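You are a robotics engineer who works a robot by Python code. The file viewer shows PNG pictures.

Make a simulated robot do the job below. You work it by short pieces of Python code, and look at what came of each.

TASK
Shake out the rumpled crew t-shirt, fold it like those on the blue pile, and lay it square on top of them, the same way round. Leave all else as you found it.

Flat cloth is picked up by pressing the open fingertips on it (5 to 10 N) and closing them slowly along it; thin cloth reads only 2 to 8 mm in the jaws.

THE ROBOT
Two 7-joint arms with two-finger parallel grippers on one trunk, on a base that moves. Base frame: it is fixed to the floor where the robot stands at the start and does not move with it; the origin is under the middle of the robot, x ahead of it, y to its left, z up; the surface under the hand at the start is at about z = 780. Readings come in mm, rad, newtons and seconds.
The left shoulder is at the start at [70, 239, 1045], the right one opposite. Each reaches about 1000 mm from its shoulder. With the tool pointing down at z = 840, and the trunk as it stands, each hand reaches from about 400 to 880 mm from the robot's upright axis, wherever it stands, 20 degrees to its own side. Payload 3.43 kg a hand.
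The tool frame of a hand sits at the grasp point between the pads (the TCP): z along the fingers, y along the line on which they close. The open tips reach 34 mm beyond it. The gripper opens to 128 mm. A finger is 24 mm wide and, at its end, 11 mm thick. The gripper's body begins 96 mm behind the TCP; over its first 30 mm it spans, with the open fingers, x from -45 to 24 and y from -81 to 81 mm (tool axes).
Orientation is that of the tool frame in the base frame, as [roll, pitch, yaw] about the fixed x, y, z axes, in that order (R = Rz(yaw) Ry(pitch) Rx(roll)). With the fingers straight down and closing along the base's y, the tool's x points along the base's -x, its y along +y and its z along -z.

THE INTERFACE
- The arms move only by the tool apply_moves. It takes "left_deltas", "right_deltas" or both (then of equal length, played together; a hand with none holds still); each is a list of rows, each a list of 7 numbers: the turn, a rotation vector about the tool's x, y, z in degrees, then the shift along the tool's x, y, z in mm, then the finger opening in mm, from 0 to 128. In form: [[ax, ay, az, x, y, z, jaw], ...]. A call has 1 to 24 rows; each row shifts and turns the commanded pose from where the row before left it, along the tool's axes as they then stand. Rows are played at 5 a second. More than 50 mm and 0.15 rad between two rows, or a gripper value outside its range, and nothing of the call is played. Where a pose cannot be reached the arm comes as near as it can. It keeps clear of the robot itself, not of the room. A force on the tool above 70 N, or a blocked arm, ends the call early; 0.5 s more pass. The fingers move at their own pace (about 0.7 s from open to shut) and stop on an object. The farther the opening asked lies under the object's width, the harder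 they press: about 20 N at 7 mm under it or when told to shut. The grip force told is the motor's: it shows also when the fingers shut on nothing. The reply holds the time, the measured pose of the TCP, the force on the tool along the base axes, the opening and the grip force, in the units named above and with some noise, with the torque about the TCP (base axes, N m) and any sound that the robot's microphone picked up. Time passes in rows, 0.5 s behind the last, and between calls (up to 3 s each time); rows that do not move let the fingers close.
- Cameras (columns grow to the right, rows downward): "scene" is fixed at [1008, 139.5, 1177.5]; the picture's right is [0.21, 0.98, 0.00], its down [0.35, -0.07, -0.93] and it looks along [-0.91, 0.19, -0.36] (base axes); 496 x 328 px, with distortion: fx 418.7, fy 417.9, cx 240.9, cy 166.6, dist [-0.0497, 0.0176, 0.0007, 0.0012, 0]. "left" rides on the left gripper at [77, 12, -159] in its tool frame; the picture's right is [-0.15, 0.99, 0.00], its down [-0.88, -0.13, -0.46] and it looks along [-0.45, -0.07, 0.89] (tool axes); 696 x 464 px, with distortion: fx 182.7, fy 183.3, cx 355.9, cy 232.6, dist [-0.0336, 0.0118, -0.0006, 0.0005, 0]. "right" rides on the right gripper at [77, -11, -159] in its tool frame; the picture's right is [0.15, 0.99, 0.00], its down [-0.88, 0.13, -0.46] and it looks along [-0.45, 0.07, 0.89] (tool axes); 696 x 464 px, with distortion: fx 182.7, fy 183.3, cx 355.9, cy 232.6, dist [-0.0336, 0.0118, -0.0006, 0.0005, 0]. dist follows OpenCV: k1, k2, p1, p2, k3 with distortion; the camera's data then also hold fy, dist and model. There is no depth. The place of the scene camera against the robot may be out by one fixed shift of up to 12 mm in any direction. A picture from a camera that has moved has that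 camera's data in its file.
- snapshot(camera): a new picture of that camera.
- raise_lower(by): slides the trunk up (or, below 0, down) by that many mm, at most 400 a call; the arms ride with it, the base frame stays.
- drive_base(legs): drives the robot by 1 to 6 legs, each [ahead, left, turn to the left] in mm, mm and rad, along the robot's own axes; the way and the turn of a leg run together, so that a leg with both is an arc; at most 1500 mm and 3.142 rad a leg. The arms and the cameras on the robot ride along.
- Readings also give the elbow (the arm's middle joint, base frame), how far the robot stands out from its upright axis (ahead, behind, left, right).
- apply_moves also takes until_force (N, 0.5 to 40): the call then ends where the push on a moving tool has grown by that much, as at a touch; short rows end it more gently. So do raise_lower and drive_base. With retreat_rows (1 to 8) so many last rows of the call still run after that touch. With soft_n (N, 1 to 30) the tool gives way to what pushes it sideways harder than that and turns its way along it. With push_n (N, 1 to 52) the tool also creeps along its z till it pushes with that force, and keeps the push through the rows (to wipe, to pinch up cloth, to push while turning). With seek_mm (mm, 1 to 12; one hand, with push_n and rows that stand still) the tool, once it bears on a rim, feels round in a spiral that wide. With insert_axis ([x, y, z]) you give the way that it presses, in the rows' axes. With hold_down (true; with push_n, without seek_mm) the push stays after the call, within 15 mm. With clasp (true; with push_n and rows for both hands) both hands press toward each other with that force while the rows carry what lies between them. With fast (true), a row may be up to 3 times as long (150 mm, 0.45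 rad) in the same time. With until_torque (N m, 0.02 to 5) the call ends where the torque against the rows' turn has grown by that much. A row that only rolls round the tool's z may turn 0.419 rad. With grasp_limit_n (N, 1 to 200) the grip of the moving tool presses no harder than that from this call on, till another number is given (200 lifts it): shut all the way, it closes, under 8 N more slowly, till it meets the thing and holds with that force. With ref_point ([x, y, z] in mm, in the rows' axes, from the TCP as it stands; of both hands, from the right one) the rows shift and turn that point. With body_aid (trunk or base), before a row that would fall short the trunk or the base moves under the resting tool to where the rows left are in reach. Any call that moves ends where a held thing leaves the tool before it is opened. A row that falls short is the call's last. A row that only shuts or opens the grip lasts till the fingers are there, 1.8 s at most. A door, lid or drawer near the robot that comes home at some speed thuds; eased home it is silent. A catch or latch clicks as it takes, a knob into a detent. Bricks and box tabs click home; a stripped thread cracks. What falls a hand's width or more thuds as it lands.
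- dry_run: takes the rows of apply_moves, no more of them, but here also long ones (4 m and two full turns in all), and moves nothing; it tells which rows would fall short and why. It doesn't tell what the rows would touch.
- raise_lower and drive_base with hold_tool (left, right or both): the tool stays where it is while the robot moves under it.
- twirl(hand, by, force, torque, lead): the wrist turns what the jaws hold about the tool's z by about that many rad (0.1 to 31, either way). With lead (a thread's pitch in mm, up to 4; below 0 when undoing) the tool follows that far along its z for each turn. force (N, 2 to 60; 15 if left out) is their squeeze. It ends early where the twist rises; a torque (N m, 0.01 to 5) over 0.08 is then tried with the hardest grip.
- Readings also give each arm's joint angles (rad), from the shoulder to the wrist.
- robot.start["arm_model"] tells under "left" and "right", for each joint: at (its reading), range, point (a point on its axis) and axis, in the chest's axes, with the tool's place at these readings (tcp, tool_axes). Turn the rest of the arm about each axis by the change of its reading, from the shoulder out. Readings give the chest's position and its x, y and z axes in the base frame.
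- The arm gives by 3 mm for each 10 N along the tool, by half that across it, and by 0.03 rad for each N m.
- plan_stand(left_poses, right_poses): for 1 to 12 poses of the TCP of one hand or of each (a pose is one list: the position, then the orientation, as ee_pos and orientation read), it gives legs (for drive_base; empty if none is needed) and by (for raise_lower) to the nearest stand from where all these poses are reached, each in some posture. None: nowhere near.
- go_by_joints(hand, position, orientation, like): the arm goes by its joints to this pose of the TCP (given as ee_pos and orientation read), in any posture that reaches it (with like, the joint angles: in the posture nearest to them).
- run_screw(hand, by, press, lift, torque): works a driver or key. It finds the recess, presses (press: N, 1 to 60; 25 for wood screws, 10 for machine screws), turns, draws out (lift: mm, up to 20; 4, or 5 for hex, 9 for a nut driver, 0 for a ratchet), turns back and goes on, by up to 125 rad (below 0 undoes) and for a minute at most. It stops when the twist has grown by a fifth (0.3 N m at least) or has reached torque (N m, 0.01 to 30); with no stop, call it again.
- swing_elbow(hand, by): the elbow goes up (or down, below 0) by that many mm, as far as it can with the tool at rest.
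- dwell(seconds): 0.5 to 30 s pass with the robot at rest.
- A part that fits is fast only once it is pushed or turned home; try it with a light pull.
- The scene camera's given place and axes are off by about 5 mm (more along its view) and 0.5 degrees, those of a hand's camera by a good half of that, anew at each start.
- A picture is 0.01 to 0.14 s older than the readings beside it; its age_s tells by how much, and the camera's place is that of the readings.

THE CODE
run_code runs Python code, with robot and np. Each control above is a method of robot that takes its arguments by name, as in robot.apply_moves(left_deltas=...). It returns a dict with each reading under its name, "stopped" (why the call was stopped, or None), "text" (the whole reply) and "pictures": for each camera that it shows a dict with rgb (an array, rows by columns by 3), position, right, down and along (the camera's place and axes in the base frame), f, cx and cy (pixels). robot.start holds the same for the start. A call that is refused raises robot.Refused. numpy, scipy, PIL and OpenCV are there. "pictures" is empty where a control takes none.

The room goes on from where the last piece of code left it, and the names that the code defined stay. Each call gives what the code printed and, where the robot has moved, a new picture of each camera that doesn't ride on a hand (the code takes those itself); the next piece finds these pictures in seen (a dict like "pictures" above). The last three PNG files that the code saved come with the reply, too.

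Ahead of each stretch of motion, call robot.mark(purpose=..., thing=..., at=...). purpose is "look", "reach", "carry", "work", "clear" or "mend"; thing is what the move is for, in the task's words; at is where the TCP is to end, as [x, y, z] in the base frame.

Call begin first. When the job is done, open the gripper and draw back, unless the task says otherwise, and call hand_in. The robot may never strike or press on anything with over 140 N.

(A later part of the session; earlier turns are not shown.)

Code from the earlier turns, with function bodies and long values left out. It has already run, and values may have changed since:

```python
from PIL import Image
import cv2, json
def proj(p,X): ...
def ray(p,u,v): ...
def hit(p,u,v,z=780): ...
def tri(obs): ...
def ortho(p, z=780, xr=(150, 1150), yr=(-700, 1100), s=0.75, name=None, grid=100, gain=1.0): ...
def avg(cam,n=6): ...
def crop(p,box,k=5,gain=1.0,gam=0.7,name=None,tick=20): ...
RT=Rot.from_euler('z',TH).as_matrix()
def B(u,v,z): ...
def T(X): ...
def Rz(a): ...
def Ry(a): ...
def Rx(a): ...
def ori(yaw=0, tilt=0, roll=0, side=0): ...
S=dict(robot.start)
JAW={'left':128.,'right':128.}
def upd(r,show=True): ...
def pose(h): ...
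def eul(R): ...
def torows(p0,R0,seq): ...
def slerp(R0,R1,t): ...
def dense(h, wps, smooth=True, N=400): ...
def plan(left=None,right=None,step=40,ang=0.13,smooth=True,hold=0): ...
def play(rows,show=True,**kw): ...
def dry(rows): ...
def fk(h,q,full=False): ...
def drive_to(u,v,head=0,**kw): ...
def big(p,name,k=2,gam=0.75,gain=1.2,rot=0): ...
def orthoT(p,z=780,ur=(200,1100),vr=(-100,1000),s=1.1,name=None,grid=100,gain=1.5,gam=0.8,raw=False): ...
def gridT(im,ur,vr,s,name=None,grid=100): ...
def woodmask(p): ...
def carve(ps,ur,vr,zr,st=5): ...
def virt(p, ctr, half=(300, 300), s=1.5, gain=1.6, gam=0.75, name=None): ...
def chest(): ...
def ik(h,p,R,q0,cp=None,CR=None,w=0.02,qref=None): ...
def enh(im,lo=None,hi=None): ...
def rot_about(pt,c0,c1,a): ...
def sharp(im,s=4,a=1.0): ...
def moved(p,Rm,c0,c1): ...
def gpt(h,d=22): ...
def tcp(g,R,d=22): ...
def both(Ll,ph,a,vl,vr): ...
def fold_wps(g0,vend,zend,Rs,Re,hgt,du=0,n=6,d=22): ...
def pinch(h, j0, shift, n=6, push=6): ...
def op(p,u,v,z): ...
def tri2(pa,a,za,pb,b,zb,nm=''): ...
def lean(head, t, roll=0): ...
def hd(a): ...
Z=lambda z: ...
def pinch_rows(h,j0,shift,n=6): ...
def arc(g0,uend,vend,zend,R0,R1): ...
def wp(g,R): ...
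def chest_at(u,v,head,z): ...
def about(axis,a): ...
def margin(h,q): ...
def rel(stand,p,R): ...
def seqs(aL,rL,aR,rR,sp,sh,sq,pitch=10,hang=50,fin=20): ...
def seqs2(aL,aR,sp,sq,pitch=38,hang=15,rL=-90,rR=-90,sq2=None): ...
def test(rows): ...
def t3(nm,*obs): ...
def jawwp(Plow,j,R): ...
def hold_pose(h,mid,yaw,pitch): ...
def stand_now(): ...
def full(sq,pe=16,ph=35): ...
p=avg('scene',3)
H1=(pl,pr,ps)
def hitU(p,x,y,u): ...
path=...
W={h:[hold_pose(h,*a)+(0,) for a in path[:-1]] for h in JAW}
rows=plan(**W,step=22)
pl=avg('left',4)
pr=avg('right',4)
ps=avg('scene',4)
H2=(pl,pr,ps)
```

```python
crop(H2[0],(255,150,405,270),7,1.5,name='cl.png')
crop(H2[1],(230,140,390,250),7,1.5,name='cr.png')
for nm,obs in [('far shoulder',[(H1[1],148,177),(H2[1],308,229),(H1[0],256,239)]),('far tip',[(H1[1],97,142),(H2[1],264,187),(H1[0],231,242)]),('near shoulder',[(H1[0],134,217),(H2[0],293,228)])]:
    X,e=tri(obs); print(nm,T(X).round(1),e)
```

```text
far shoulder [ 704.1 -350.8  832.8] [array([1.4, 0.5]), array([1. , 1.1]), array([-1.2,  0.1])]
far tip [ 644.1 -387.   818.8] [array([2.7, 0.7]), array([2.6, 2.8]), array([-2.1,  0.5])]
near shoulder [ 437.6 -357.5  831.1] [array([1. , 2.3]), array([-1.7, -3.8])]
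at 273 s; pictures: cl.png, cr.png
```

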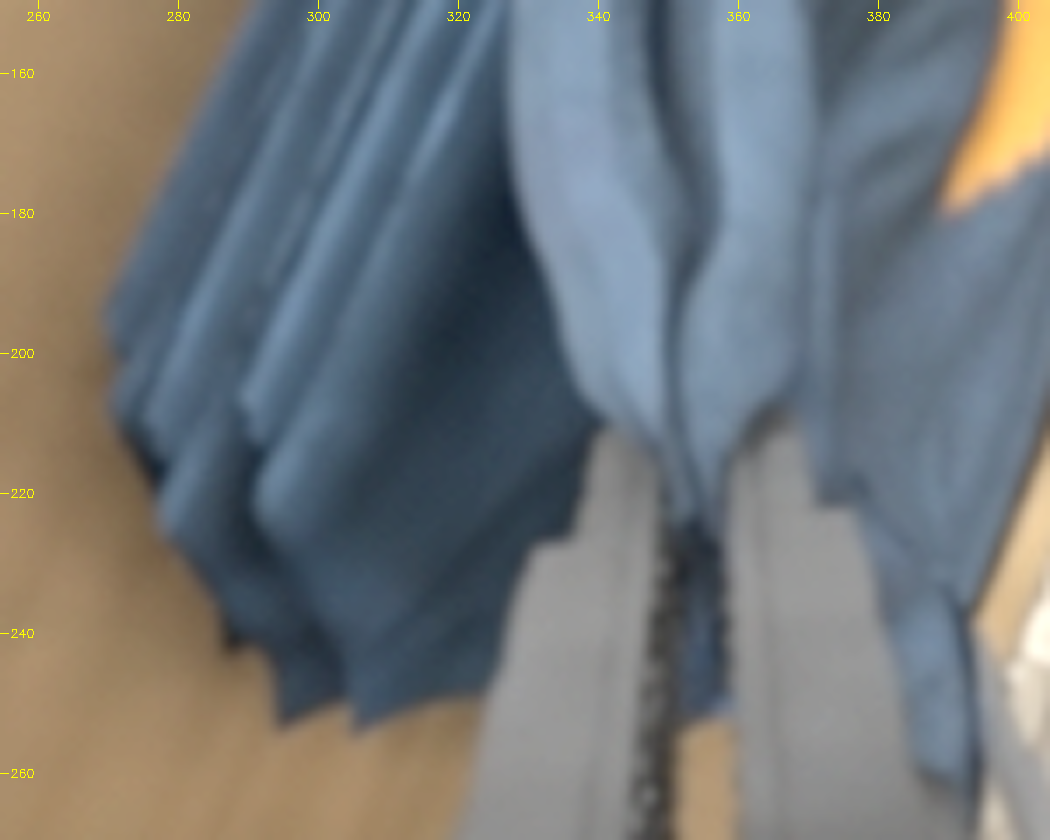

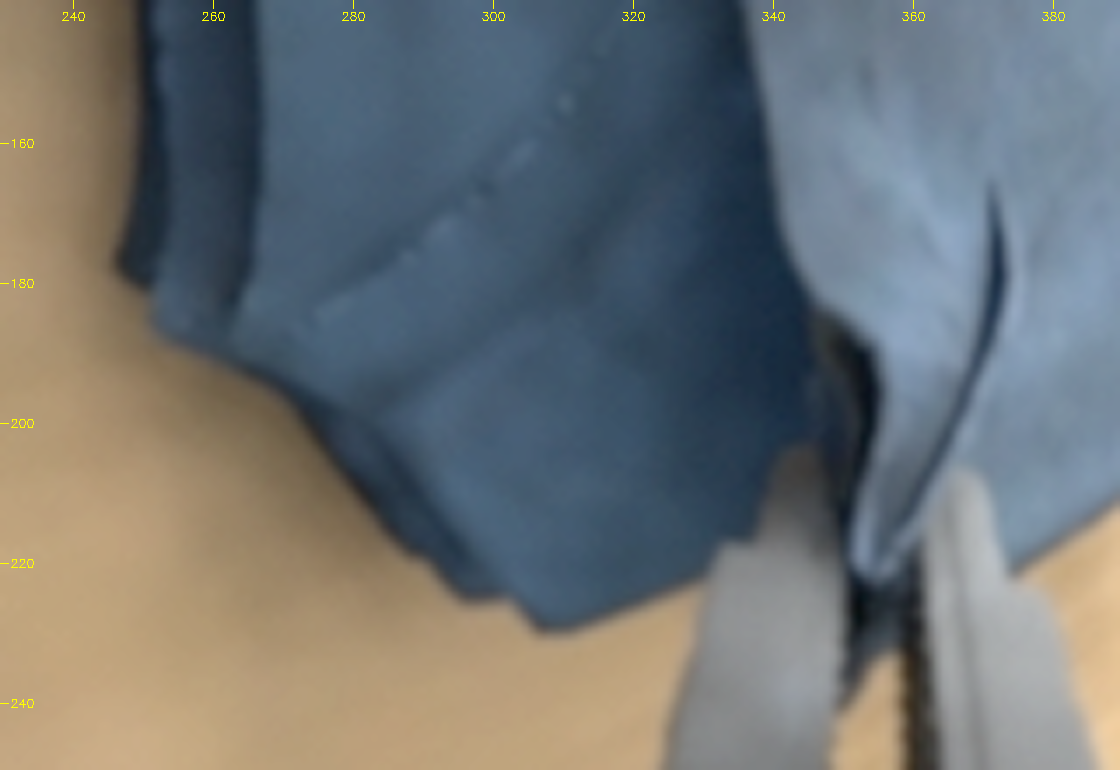

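```python
W={h:[hold_pose(h,(570.5,-327,868),90,17)+(0,),hold_pose(h,(570.5,-329,852),90,16)+(0,)] for h in JAW}
rows=plan(**W,step=10)
d=dry(rows)
if 'every row is in reach' in d['text']:
    play(rows,until_force=4)
for h in JAW: print(h,gpt(h,34))
pl=avg('left',4); pr=avg('right',4); ps=avg('scene',4)
H3=(pl,pr,ps)
crop(ps,(0,190,170,328),5,1.3,name='cs.png')
crop(pl,(230,0,480,290),4,1.4,name='cl.png')
crop(pr,(200,0,520,270),4,1.4,name='cr.png')
```

```text
dry(4 rows): every row is in reach
stopped: None t 274.8 base [-15.7, -443.0, 0.38] chest z 1250.9
  left uvz [ 445.5 -346.   870.3] F [0.6, 0.6, 1.9] open 8.4 20.0 q [ 1.48 -0.26 -2.31  1.91  0.73 -1.92  1.4 ]
  right uvz [ 666.4 -353.   872.3] F [1.0, 0.2, 2.6] open 9.9 17.8 q [ 1.24  0.7  -1.65  1.49 -1.34  0.43 -2.23]
left [ 470.25984002 -329.52098686  853.72481364]
right [ 671.74296566 -327.23349761  850.80457965]
at 275 s; pictures: scene, cs.png, cl.png, cr.png
```

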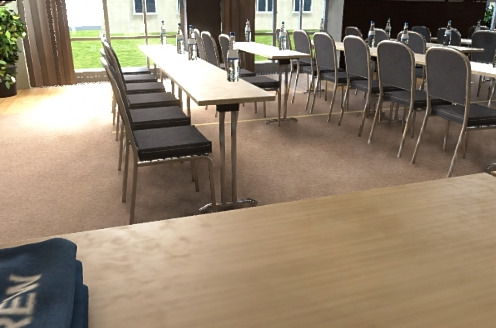

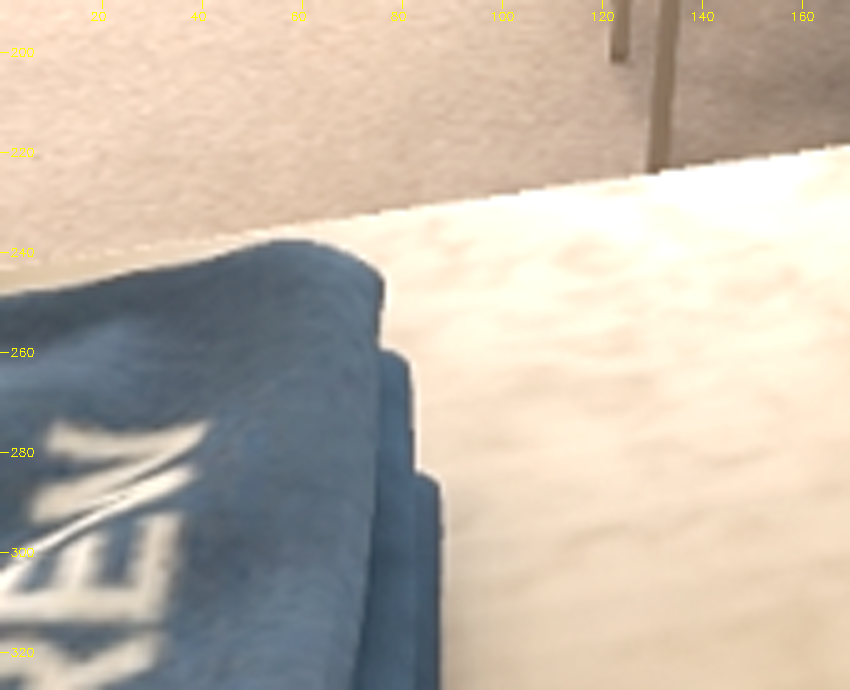

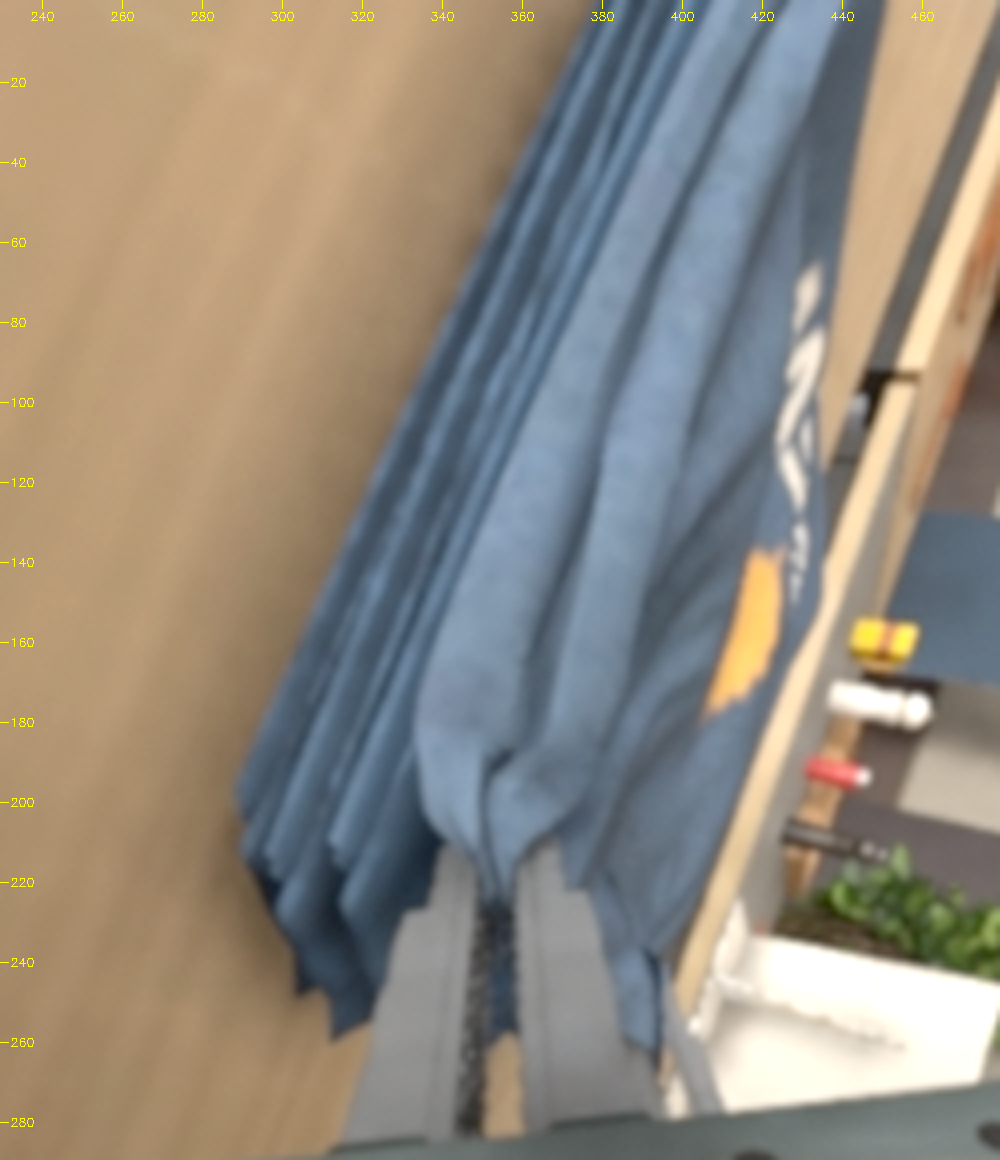

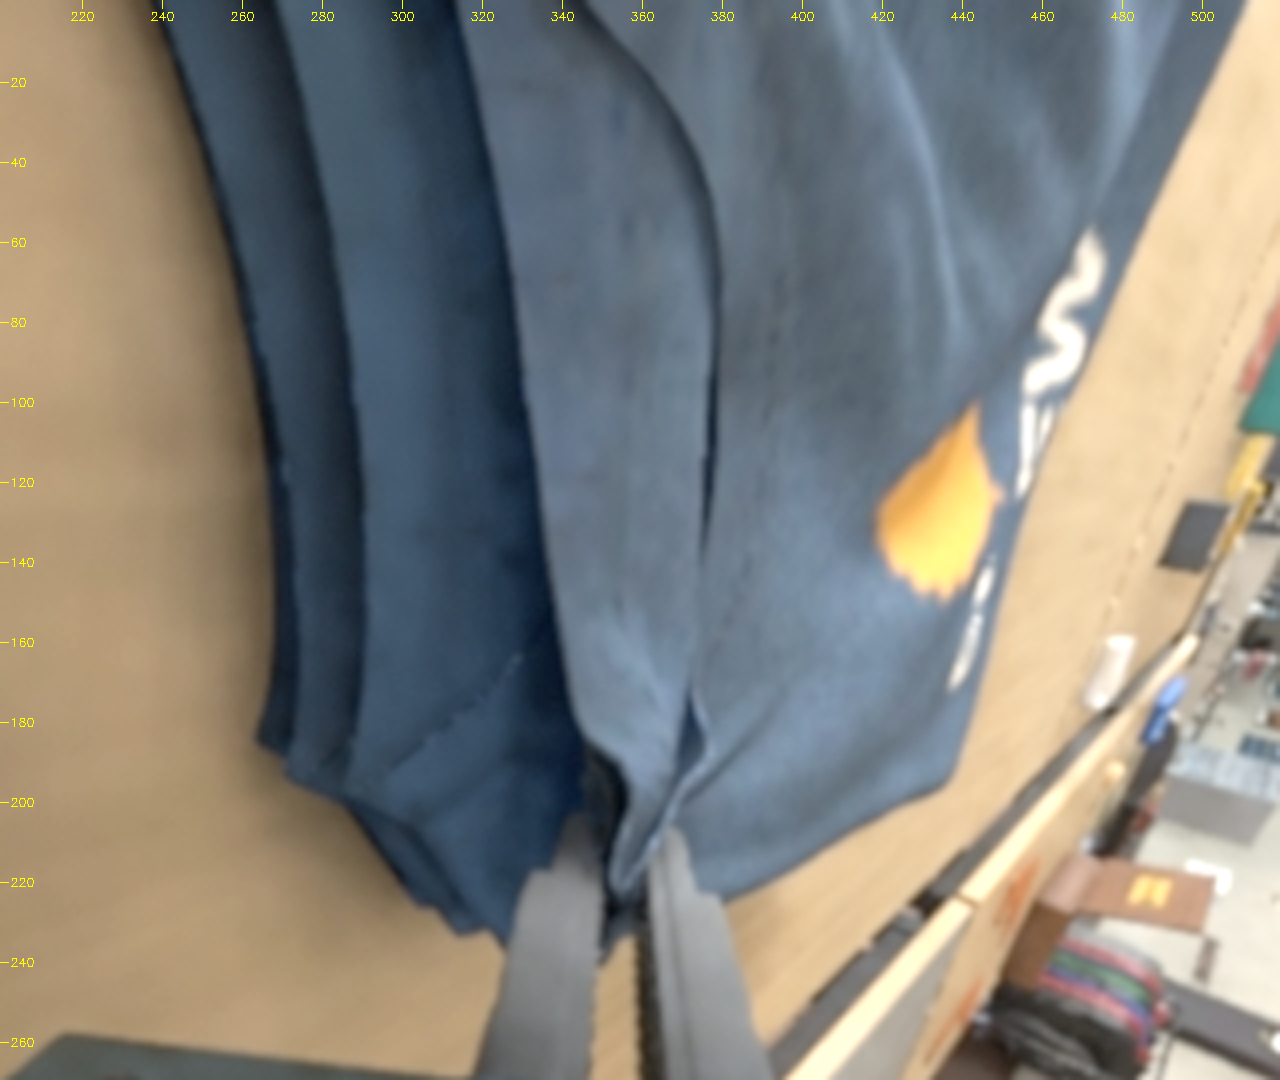

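```python
CAM={'left':(np.array([77,12,-159.]),[-0.15,0.99,0],[-0.88,-0.13,-0.46],[-0.45,-0.07,0.89]),'right':(np.array([77,-11,-159.]),[0.15,0.99,0],[-0.88,0.13,-0.46],[-0.45,0.07,0.89])}
def camat(h,p_,R_):
    c=dict(H3[0] if h=='left' else H3[1]); o,a,b,cc=CAM[h]
    c['position']=p_+R_@o; c['right']=R_@np.array(a); c['down']=R_@np.array(b); c['along']=R_@np.array(cc); return c
def out_path(end,pitch):
    W={}
    for h in JAW:
        p0,R0=pose(h); dd=R0[:,2].copy(); dd[2]=0; dd/=np.linalg.norm(dd)
        a=p0+[0,0,13]; b=a-dd*35+RT@[0,-12,2]; c=a-dd*45+RT@[0,-35,6]
        W[h]=([(a,R0,36)],[(b,R0,36),(c,R0,36),hold_pose(h,(560,-410,950),90,22)+(50,),hold_pose(h,end,90,pitch)+(80,)])
    return W
for end,pitch in [((570,-370,1100),40),((570,-330,1130),45),((570,-300,1150),40)]:
    W=out_path(end,pitch)
    rows=plan(**{h:W[h][0]+W[h][1] for h in JAW},step=30)
    print(end,pitch); d=dry(rows)
    for h in JAW:
        c=camat(h,*hold_pose(h,end,90,pitch))
        print(h,T(c['position']).round(),[tuple(np.round(proj(c,B(*P))).astype(int).tolist()) for P in [(430,-36,850),(712,-36,850),(712,-365,850),(430,-365,850),(571,-390,850)]])
```

```text
(570, -370, 1100) 40
dry(13 rows): every row is in reach
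left [ 283. -362. 1194.] [(397, -118), (411, 93), (331, 183), (241, 102), (293, 164)]
right [ 564. -453. 1257.] [(458, 29), (420, 166), (309, 175), (294, -31), (289, 98)]
(570, -330, 1130) 45
dry(14 rows): every row is in reach
left [ 283. -314. 1223.] [(385, -102), (406, 97), (321, 181), (228, 102), (281, 162)]
right [ 564. -399. 1294.] [(452, 27), (415, 166), (299, 171), (279, -24), (278, 97)]
(570, -300, 1150) 40
dry(16 rows): every row is in reach
left [ 283. -292. 1244.] [(336, -58), (380, 106), (306, 192), (204, 125), (263, 176)]
right [ 564. -383. 1307.] [(416, 27), (391, 163), (274, 171), (234, -34), (245, 94)]
at 275 s; pictures: scene
```

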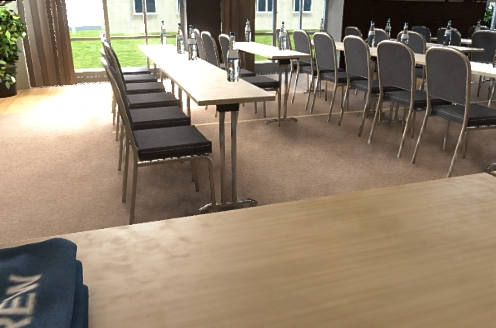

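```python
W=out_path((570,-370,1100),40)
ends={'left':hold_pose('left',(520,-290,1120),90,42),'right':hold_pose('right',(530,-360,1110),90,42)}
for h in JAW:
    W[h][1][-1]=ends[h]+(80,)
    c=camat(h,*ends[h])
    print(h,T(c['position']).round(),[tuple(np.round(proj(c,B(*P))).astype(int).tolist()) for P in [(430,-36,850),(712,-36,850),(712,-365,850),(430,-365,850),(571,-390,850)]])
r1=plan(**{h:W[h][0] for h in JAW},step=6,hold=1)
r12=plan(**{h:W[h][0]+W[h][1] for h in JAW},step=30)
d=dry(r12)
if 'every row is in reach' in d['text']:
    robot.mark(purpose='clear',thing='folded crew t-shirt',at=[float(x) for x in ends['right'][0]])
    # one flowing call: release, slide out, lift
    rows={}
    for h in JAW:
        p0,R0=pose(h); a=W[h][0][0][0]; b,c=W[h][1][0][0],W[h][1][1][0]
        seq=[(p0+(a-p0)*t,R0,j) for t,j in[(0.3,20),(0.7,30),(1,36),(1,36)]]
        seq+=[(a+(b-a)*t,R0,36) for t in(0.25,0.6,1)]+[(b+(c-b)*t,R0,36) for t in(0.5,1)]
        (p1,R1,j1),(p2,R2,j2)=W[h][1][2],W[h][1][3]
        seq+=[(c+(p1-c)*t,slerp(R0,R1,t),36+(j1-36)*t) for t in(0.25,0.6,1)]
        seq+=[(p1+(p2-p1)*t,slerp(R1,R2,t),j1+(j2-j1)*t) for t in(0.17,0.35,0.53,0.7,0.87,1)]
        rows[h]=torows(p0,R0,seq)
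        print(h,max(np.linalg.norm(x[3:6]) for x in rows[h]))
    d=dry(rows)
    if 'every row is in reach' in d['text']:
        play(rows)
pl=avg('left',6); pr=avg('right',6); ps=avg('scene',4)
H4=(pl,pr,ps)
crop(ps,(0,190,170,328),5,1.3,name='cs.png')
orthoT(pl,z=850,ur=(350,800),vr=(-480,60),s=2,grid=50,name='ol.png')
orthoT(pr,z=850,ur=(350,800),vr=(-480,60),s=2,grid=50,name='or.png')
```

```text
left [ 233. -279. 1213.] [(364, -2), (393, 125), (319, 203), (238, 151), (283, 191)]
right [ 524. -437. 1270.] [(451, 55), (417, 180), (309, 190), (296, 18), (291, 123)]
dry(15 rows): every row is in reach
left 39.433921663707814
right 32.91518784495966
dry(18 rows): every row is in reach
stopped: None t 279.1 base [-15.7, -442.9, 0.38] chest z 1249.9
  left uvz [ 394.5 -300.2 1139.5] F [0.3, 0.6, 0.1] open 79.9 0.0 q [ 2.11  0.14 -1.86  2.48  1.12 -1.63  1.56]
  right uvz [ 625.9 -373.3 1140.4] F [0.4, -0.1, -0.3] open 79.5 0.1 q [ 1.86  0.66 -1.72  1.72 -1.41  1.13 -1.7 ]
at 279 s; pictures: scene, cs.png, ol.png, or.png
```

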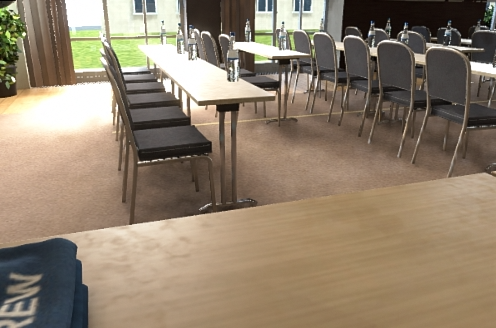

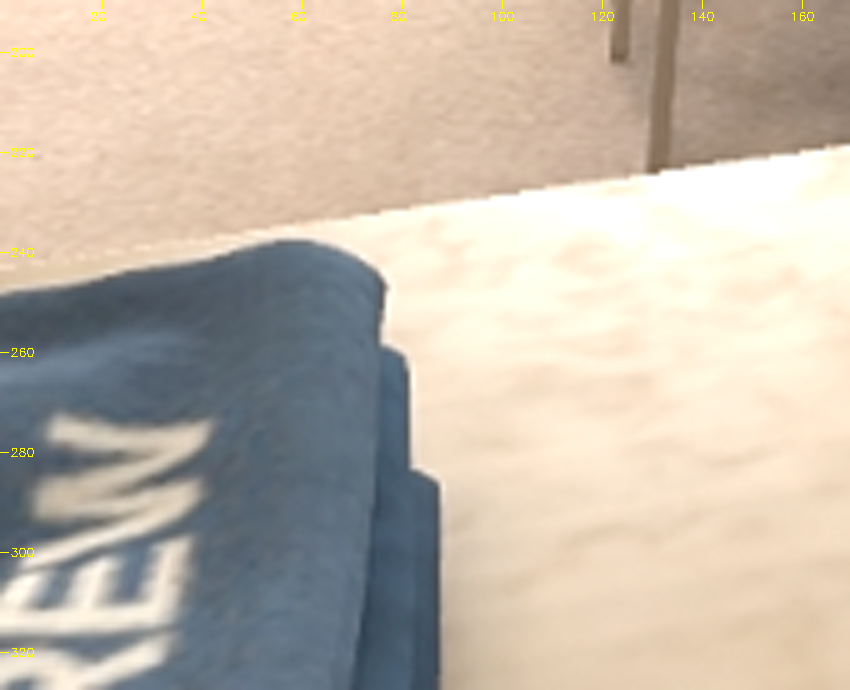

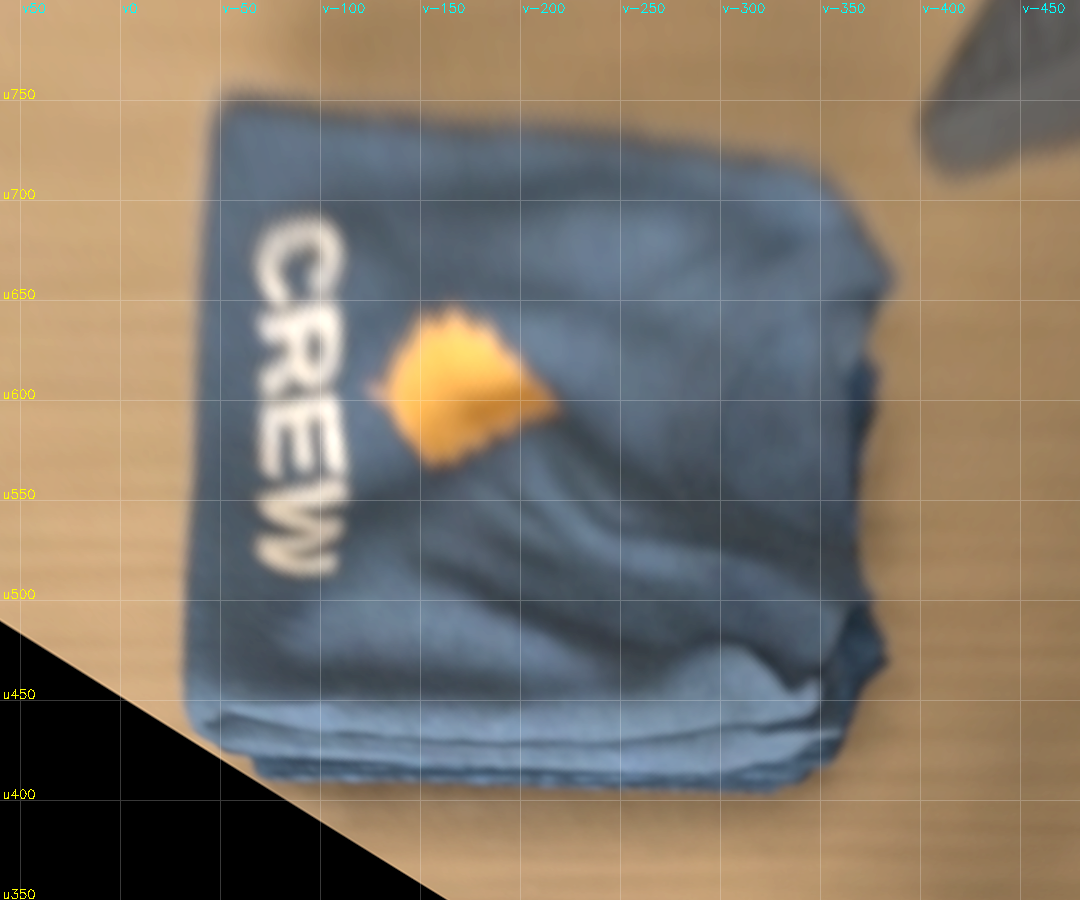

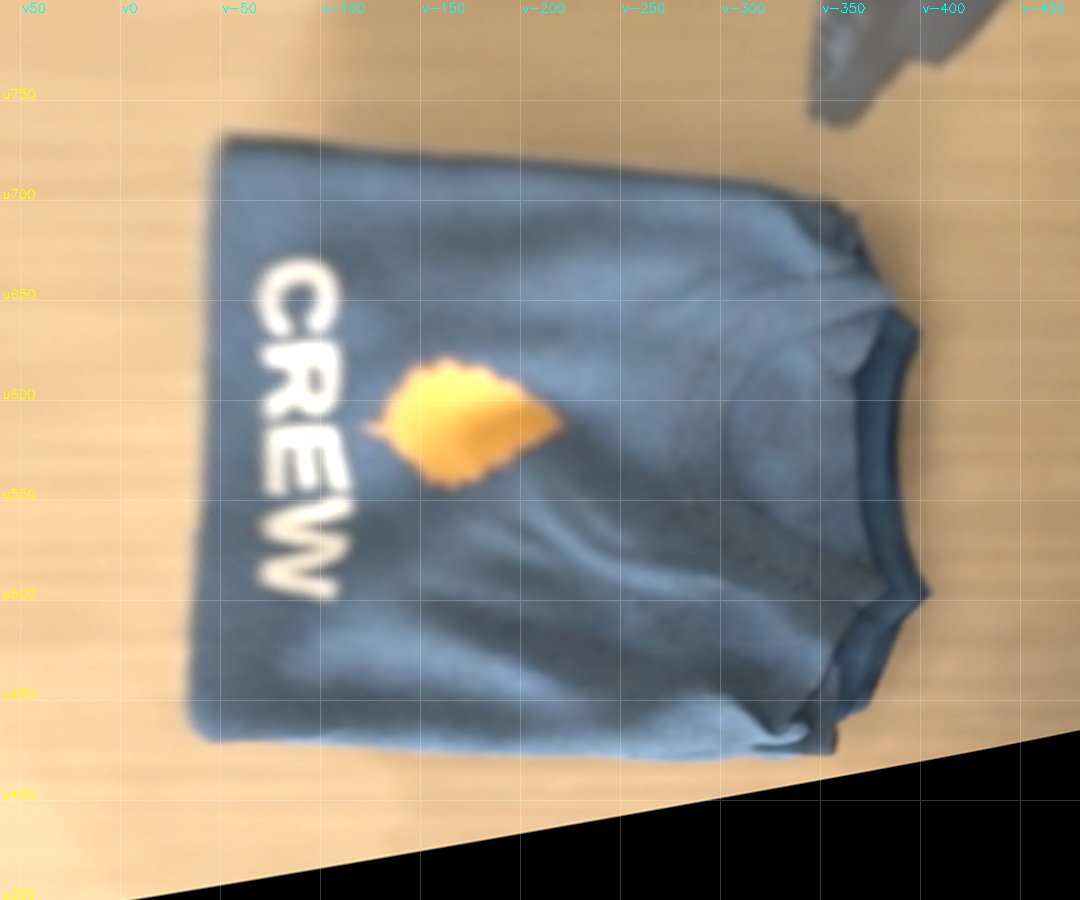

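```python
crop(pl,(215,0,415,215),5,1.4,name='cl.png')
crop(pr,(270,0,470,205),5,1.3,name='cr.png')
def leaf(p):
    im=p['rgb'].astype(int); m=((im[...,0]-im[...,2]>95)&(im[...,0]>170)).astype(np.uint8)
    c=proj(p,B(580,-170,850)); n,lab,st,ce=cv2.connectedComponentsWithStats(m)
    k=min([i for i in range(1,n) if st[i,4]>80],key=lambda i:np.hypot(*(ce[i]-c))); return ce[k]
for nm,H in(('pile',H1),('mine',H4)):
    X,e=tri([(H[0],*leaf(H[0])),(H[1],*leaf(H[1]))]); print(nm,T(X).round(1),e)
orthoT(pr,z=868,ur=(350,800),vr=(-480,60),s=2,grid=50,name='or.png')
```

```text
pile [ 511.7  -87.2 1247.1] [array([-51.3,  81.2]), array([ 221.5, -128.8])]
mine [ 592.  -171.6  869.3] [array([-1.4,  0.2]), array([1.4, 0.7])]
at 279 s; pictures: cl.png, cr.png, or.png
```

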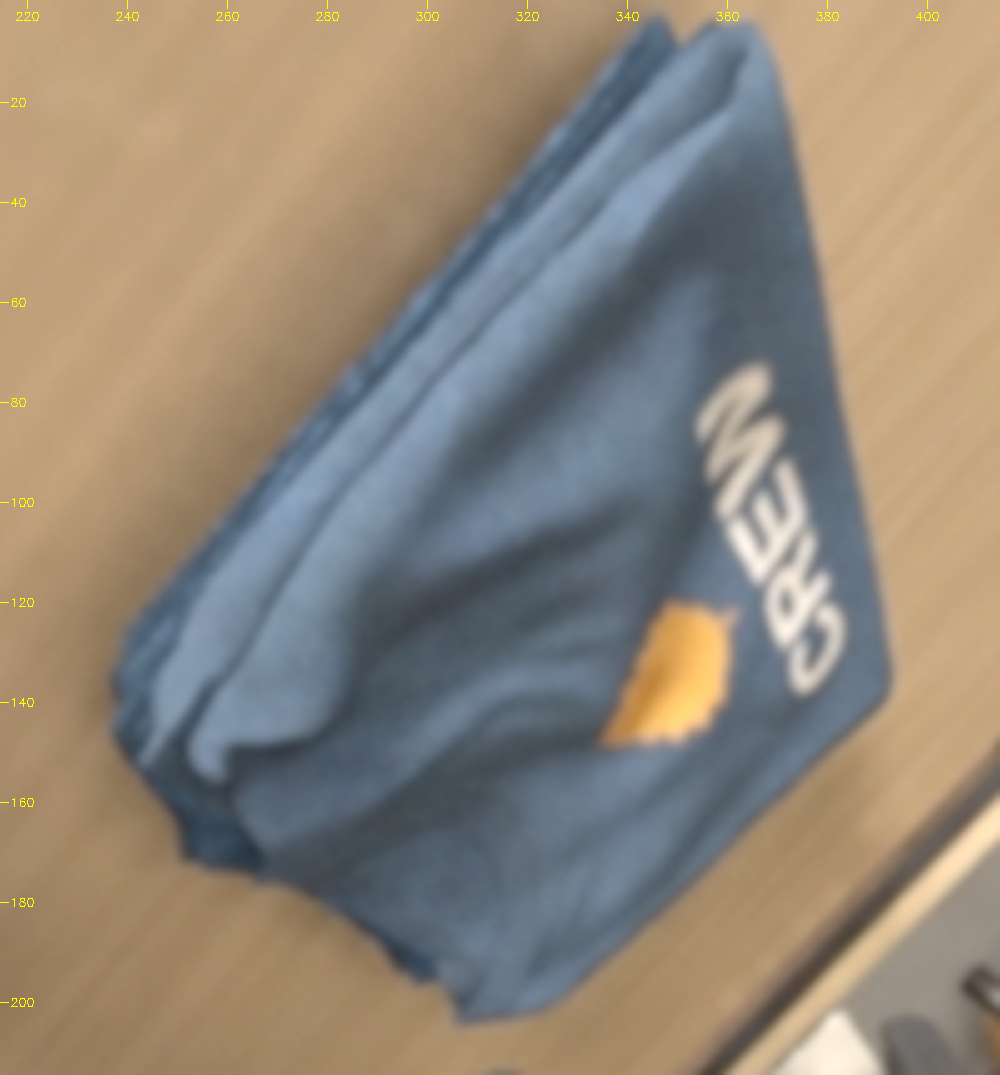

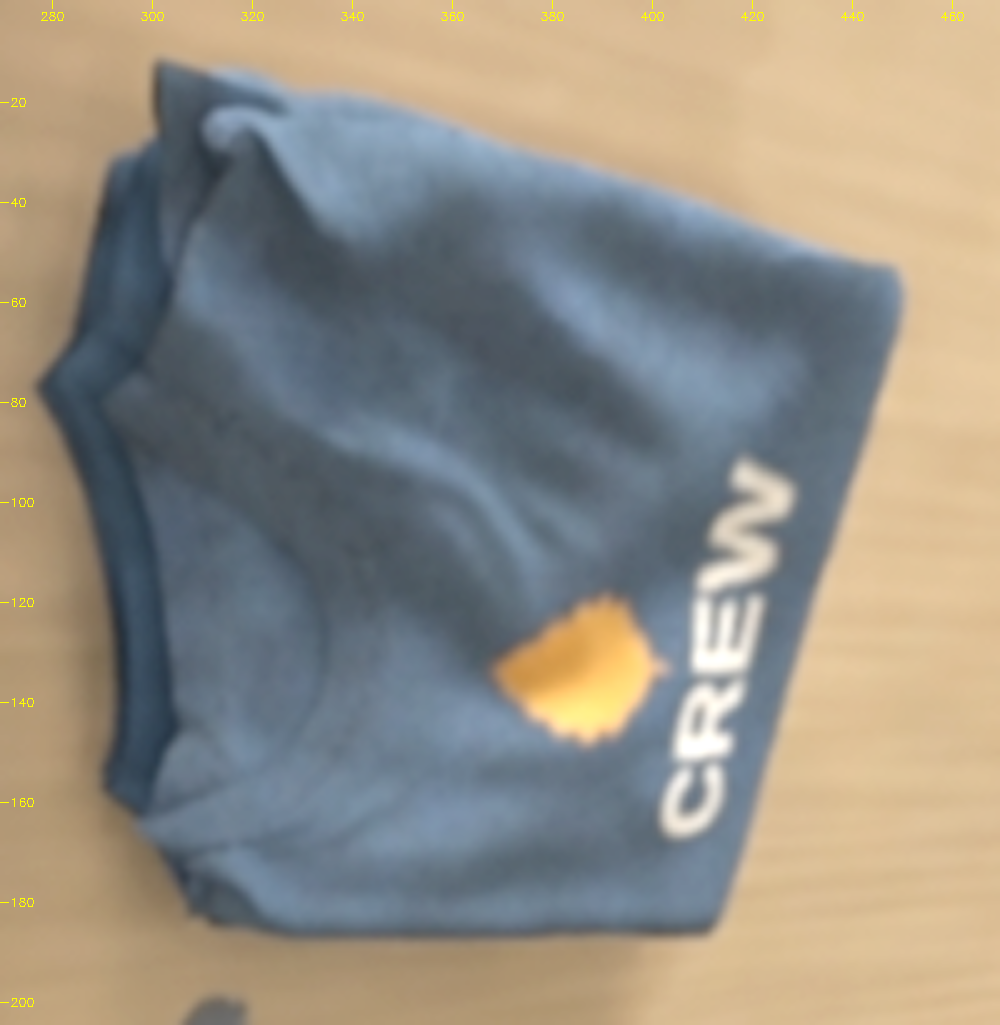

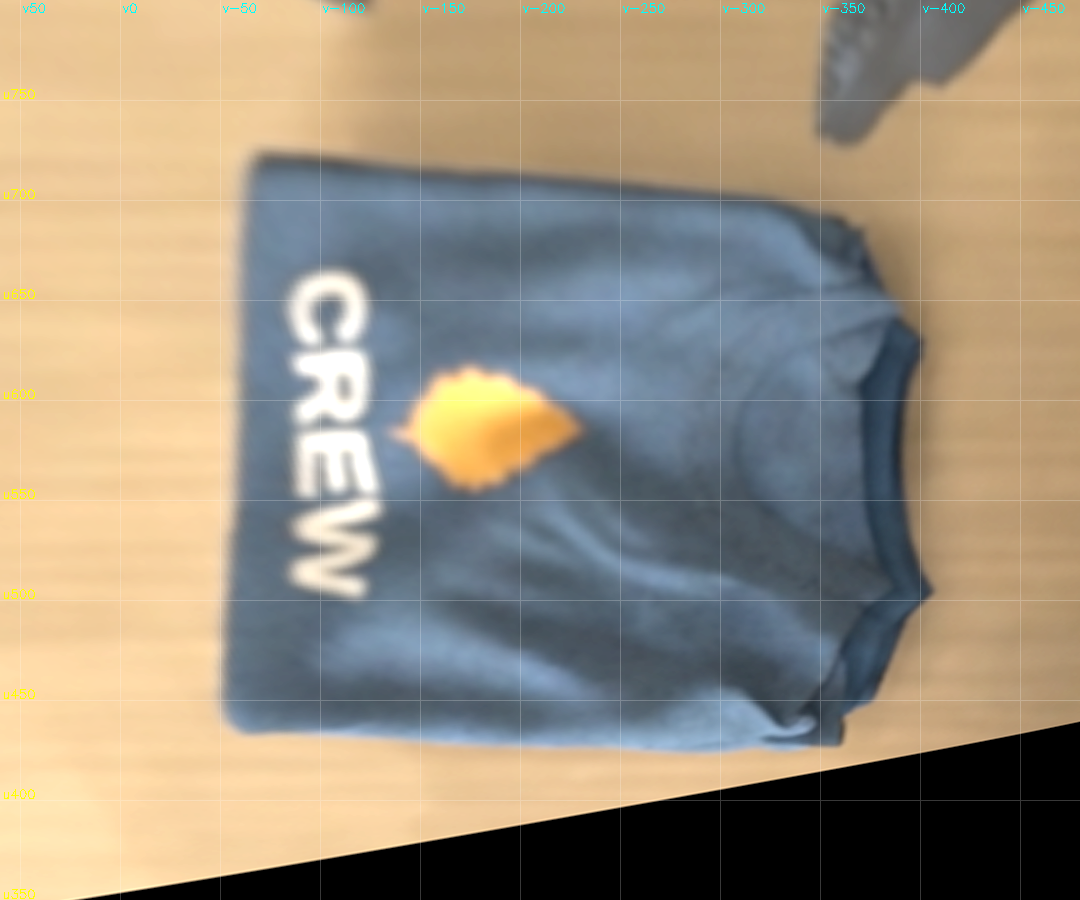

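```python
def side(p,u,name,vr=(-420,0),zr=(760,920),s=3,gain=1.5):
    vs=np.arange(vr[1],vr[0],-1/s); zs=np.arange(zr[1],zr[0],-1/s)
    V,Zz=np.meshgrid(vs,zs); Wp=np.stack([np.full_like(V,u),V,Zz],-1)@RT.T
    uv=np.nan_to_num(proj(p,Wp),nan=-1e4).astype(np.float32)
    im=cv2.remap(p['rgb'],uv[...,0],uv[...,1],cv2.INTER_CUBIC)
    im=np.ascontiguousarray((255*np.clip(im/255.*gain,0,1)**0.8).astype(np.uint8))
    for z in range(zr[0],zr[1],20):
        y=int((zr[1]-z)*s); cv2.line(im,(0,y),(25,y),(255,255,0),1); cv2.putText(im,str(z),(27,y+4),0,0.4,(255,255,0),1)
    for v in range(vr[0]+20,vr[1],50):
        x=int((vr[1]-v)*s); cv2.putText(im,str(v),(x,12),0,0.4,(0,255,255),1); cv2.line(im,(x,0),(x,20),(0,255,255),1)
    return im
im=np.vstack([side(H4[0],435,None),side(H3[0],435,None)]); Image.fromarray(im).save('side.png')
for nm,obs in [('pucker tip',[(pl,257,154),(pr,312,25)]),('pucker ridge',[(pl,281,142),(pr,339,47)]),('near collar tip',[(pl,267,175),(pr,290,80)]),('far collar tip',[(pl,307,203),(pr,298,165)]),('hem corner',[(pl,243,152),(pr,301,13)]),('W end',[(pl,367,73),(pr,429,97)]),('C',[(pl,375,137),(pr,407,166)]),('leaf tip',[(pl,335,149),(pr,368,134)]),('leaf stem',[(pl,362,121),(pr,403,133)])]:
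    X,e=tri(obs); print(nm,T(X).round(1),e)
```

```text
pucker tip [ 439.9 -344.2  873.9] [array([-1. ,  0.4]), array([1.2, 1.1])]
pucker ridge [ 458.4 -300.1  875. ] [array([-1.7,  0.5]), array([1.7, 1.4])]
near collar tip [ 506.8 -378.9  839.7] [array([-1.6,  0.7]), array([2.1, 1.4])]
far collar tip [ 650.9 -383.6  855.3] [array([-0.9,  0.3]), array([1.2, 0.6])]
hem corner [ 427.2 -357.6  860.6] [array([-0.6,  0.2]), array([0.6, 0.6])]
W end [508.8 -79.7 864.3] [array([-0.7,  0.1]), array([0.6, 0.3])]
C [ 658.4 -112.5  873.2] [array([ 1.6, -0.1]), array([-1.5, -0.7])]
leaf tip [ 588.6 -223.3  858.2] [array([-0.8,  0.1]), array([0.8, 0.4])]
leaf stem [ 584.1 -132.2  865.8] [array([-1. ,  0.1]), array([1. , 0.5])]
at 279 s; pictures: side.png
```

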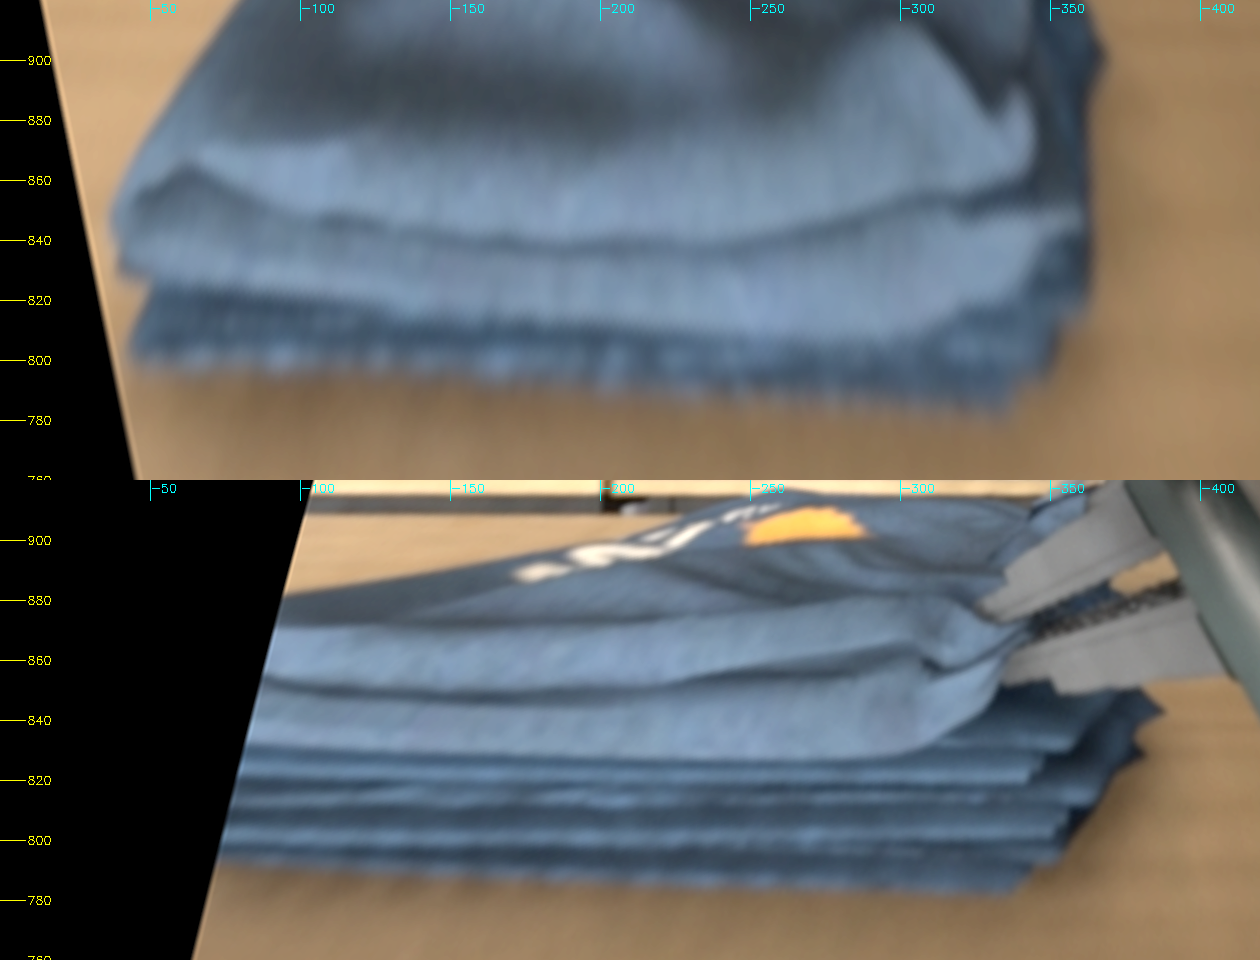

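```python
s0=robot.start['pictures']['scene']['rgb']; s1=avg('scene',4)['rgb']
Image.fromarray(np.hstack([s0,s1.astype(np.uint8)])).resize((1984,656),Image.BICUBIC).save('cmp.png')
p2=avg('right',6)
print('leaf px before/now',leaf(H4[1]).round(1),leaf(p2).round(1))
big(p2,'r.png')
print({h:(S[h+'_opening'],gpt(h,34).round()) for h in JAW})
```

```text
leaf px before/now [389.  136.5] [389.1 136.9]
{'left': (79.9, array([ 419., -293., 1117.])), 'right': (79.5, array([ 631., -360., 1110.]))}
at 279 s; pictures: cmp.png, r.png
```

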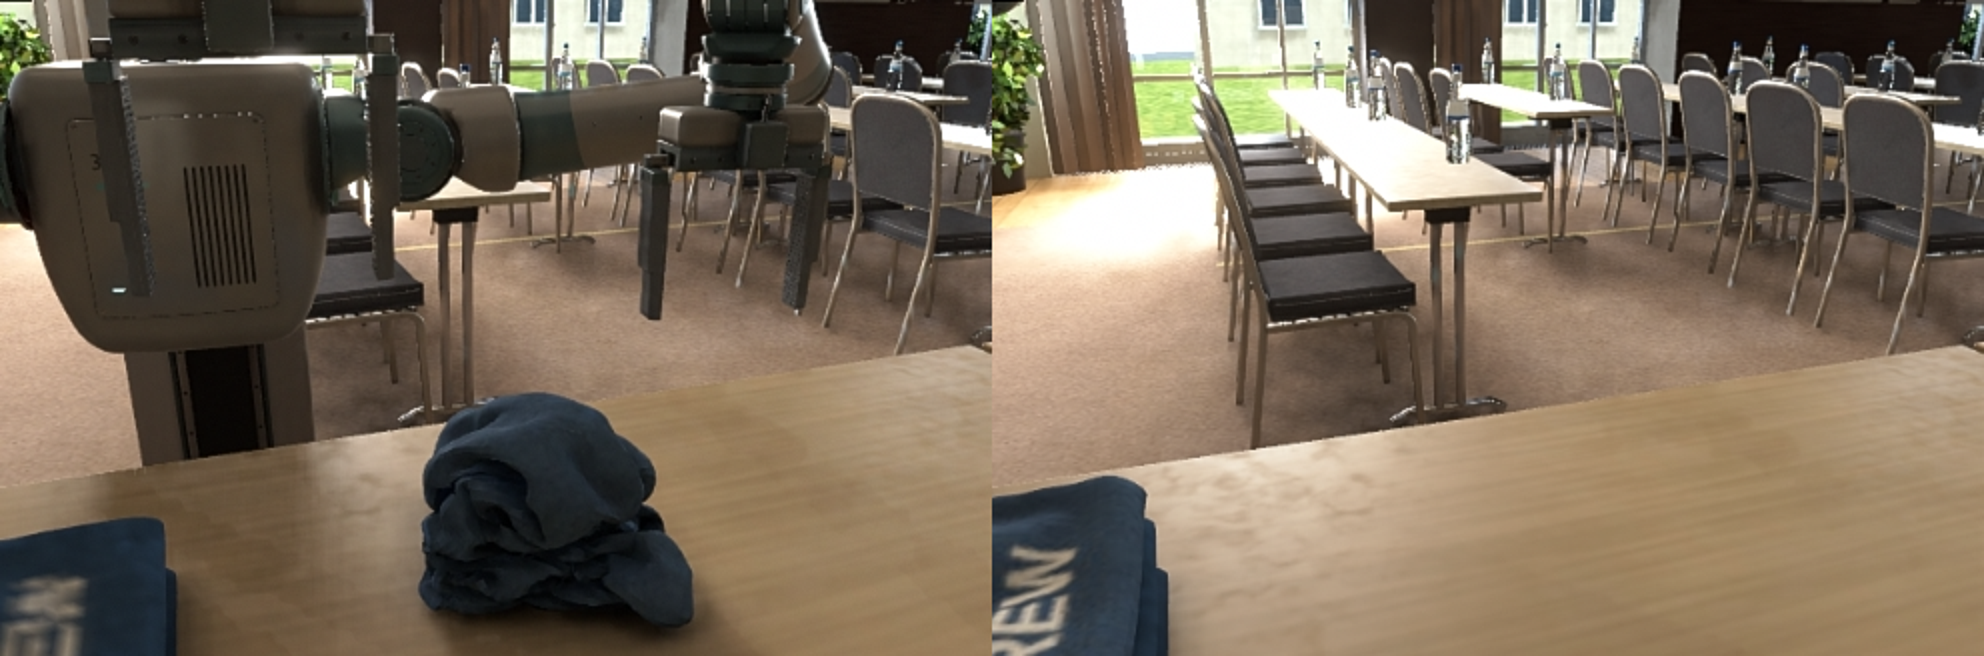

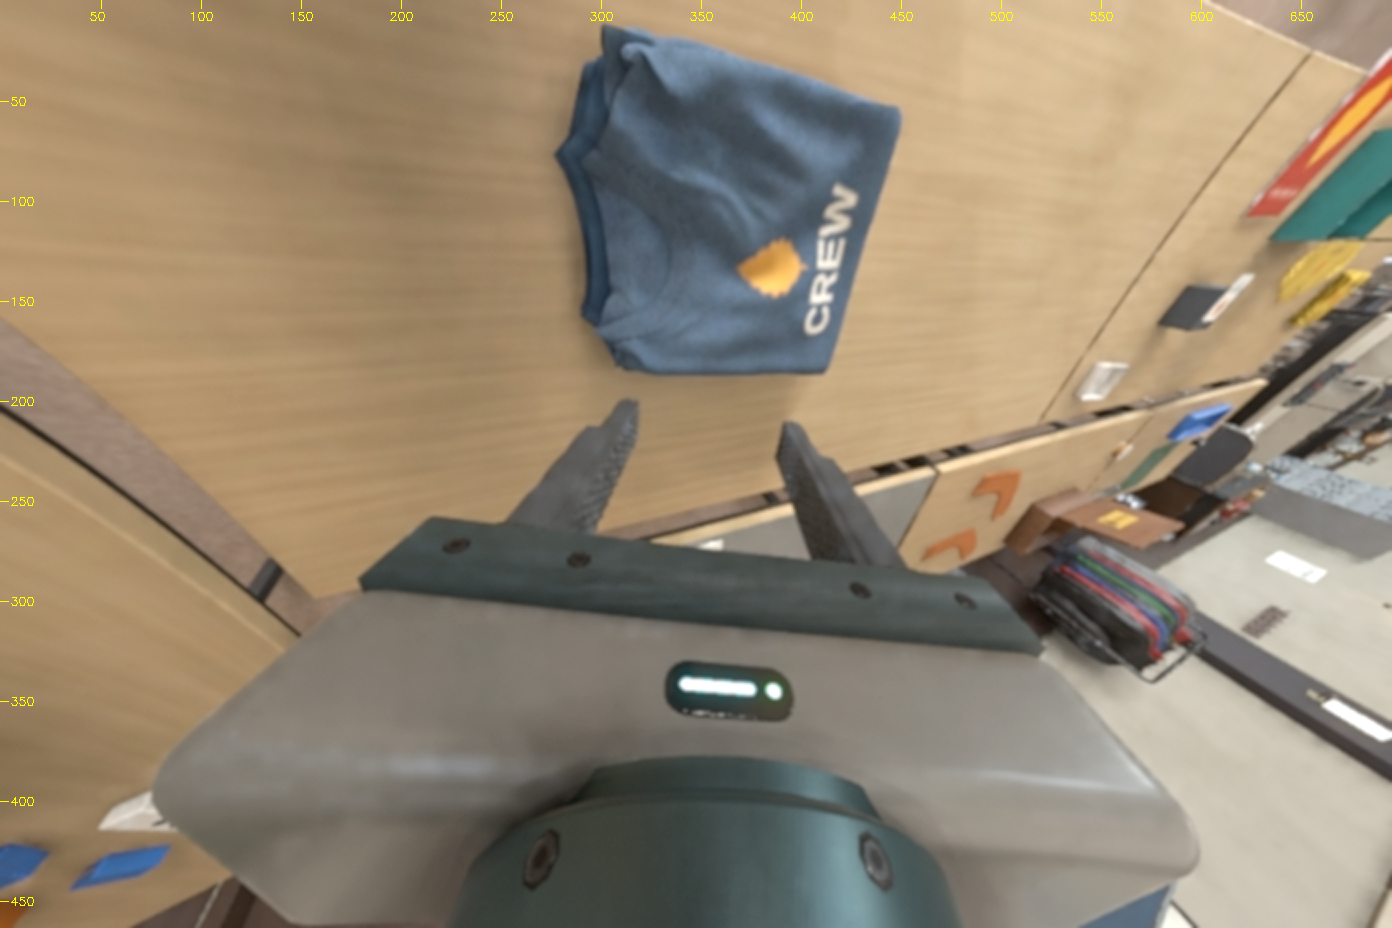

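Request:
hand_in()

```text
Handed in.
```

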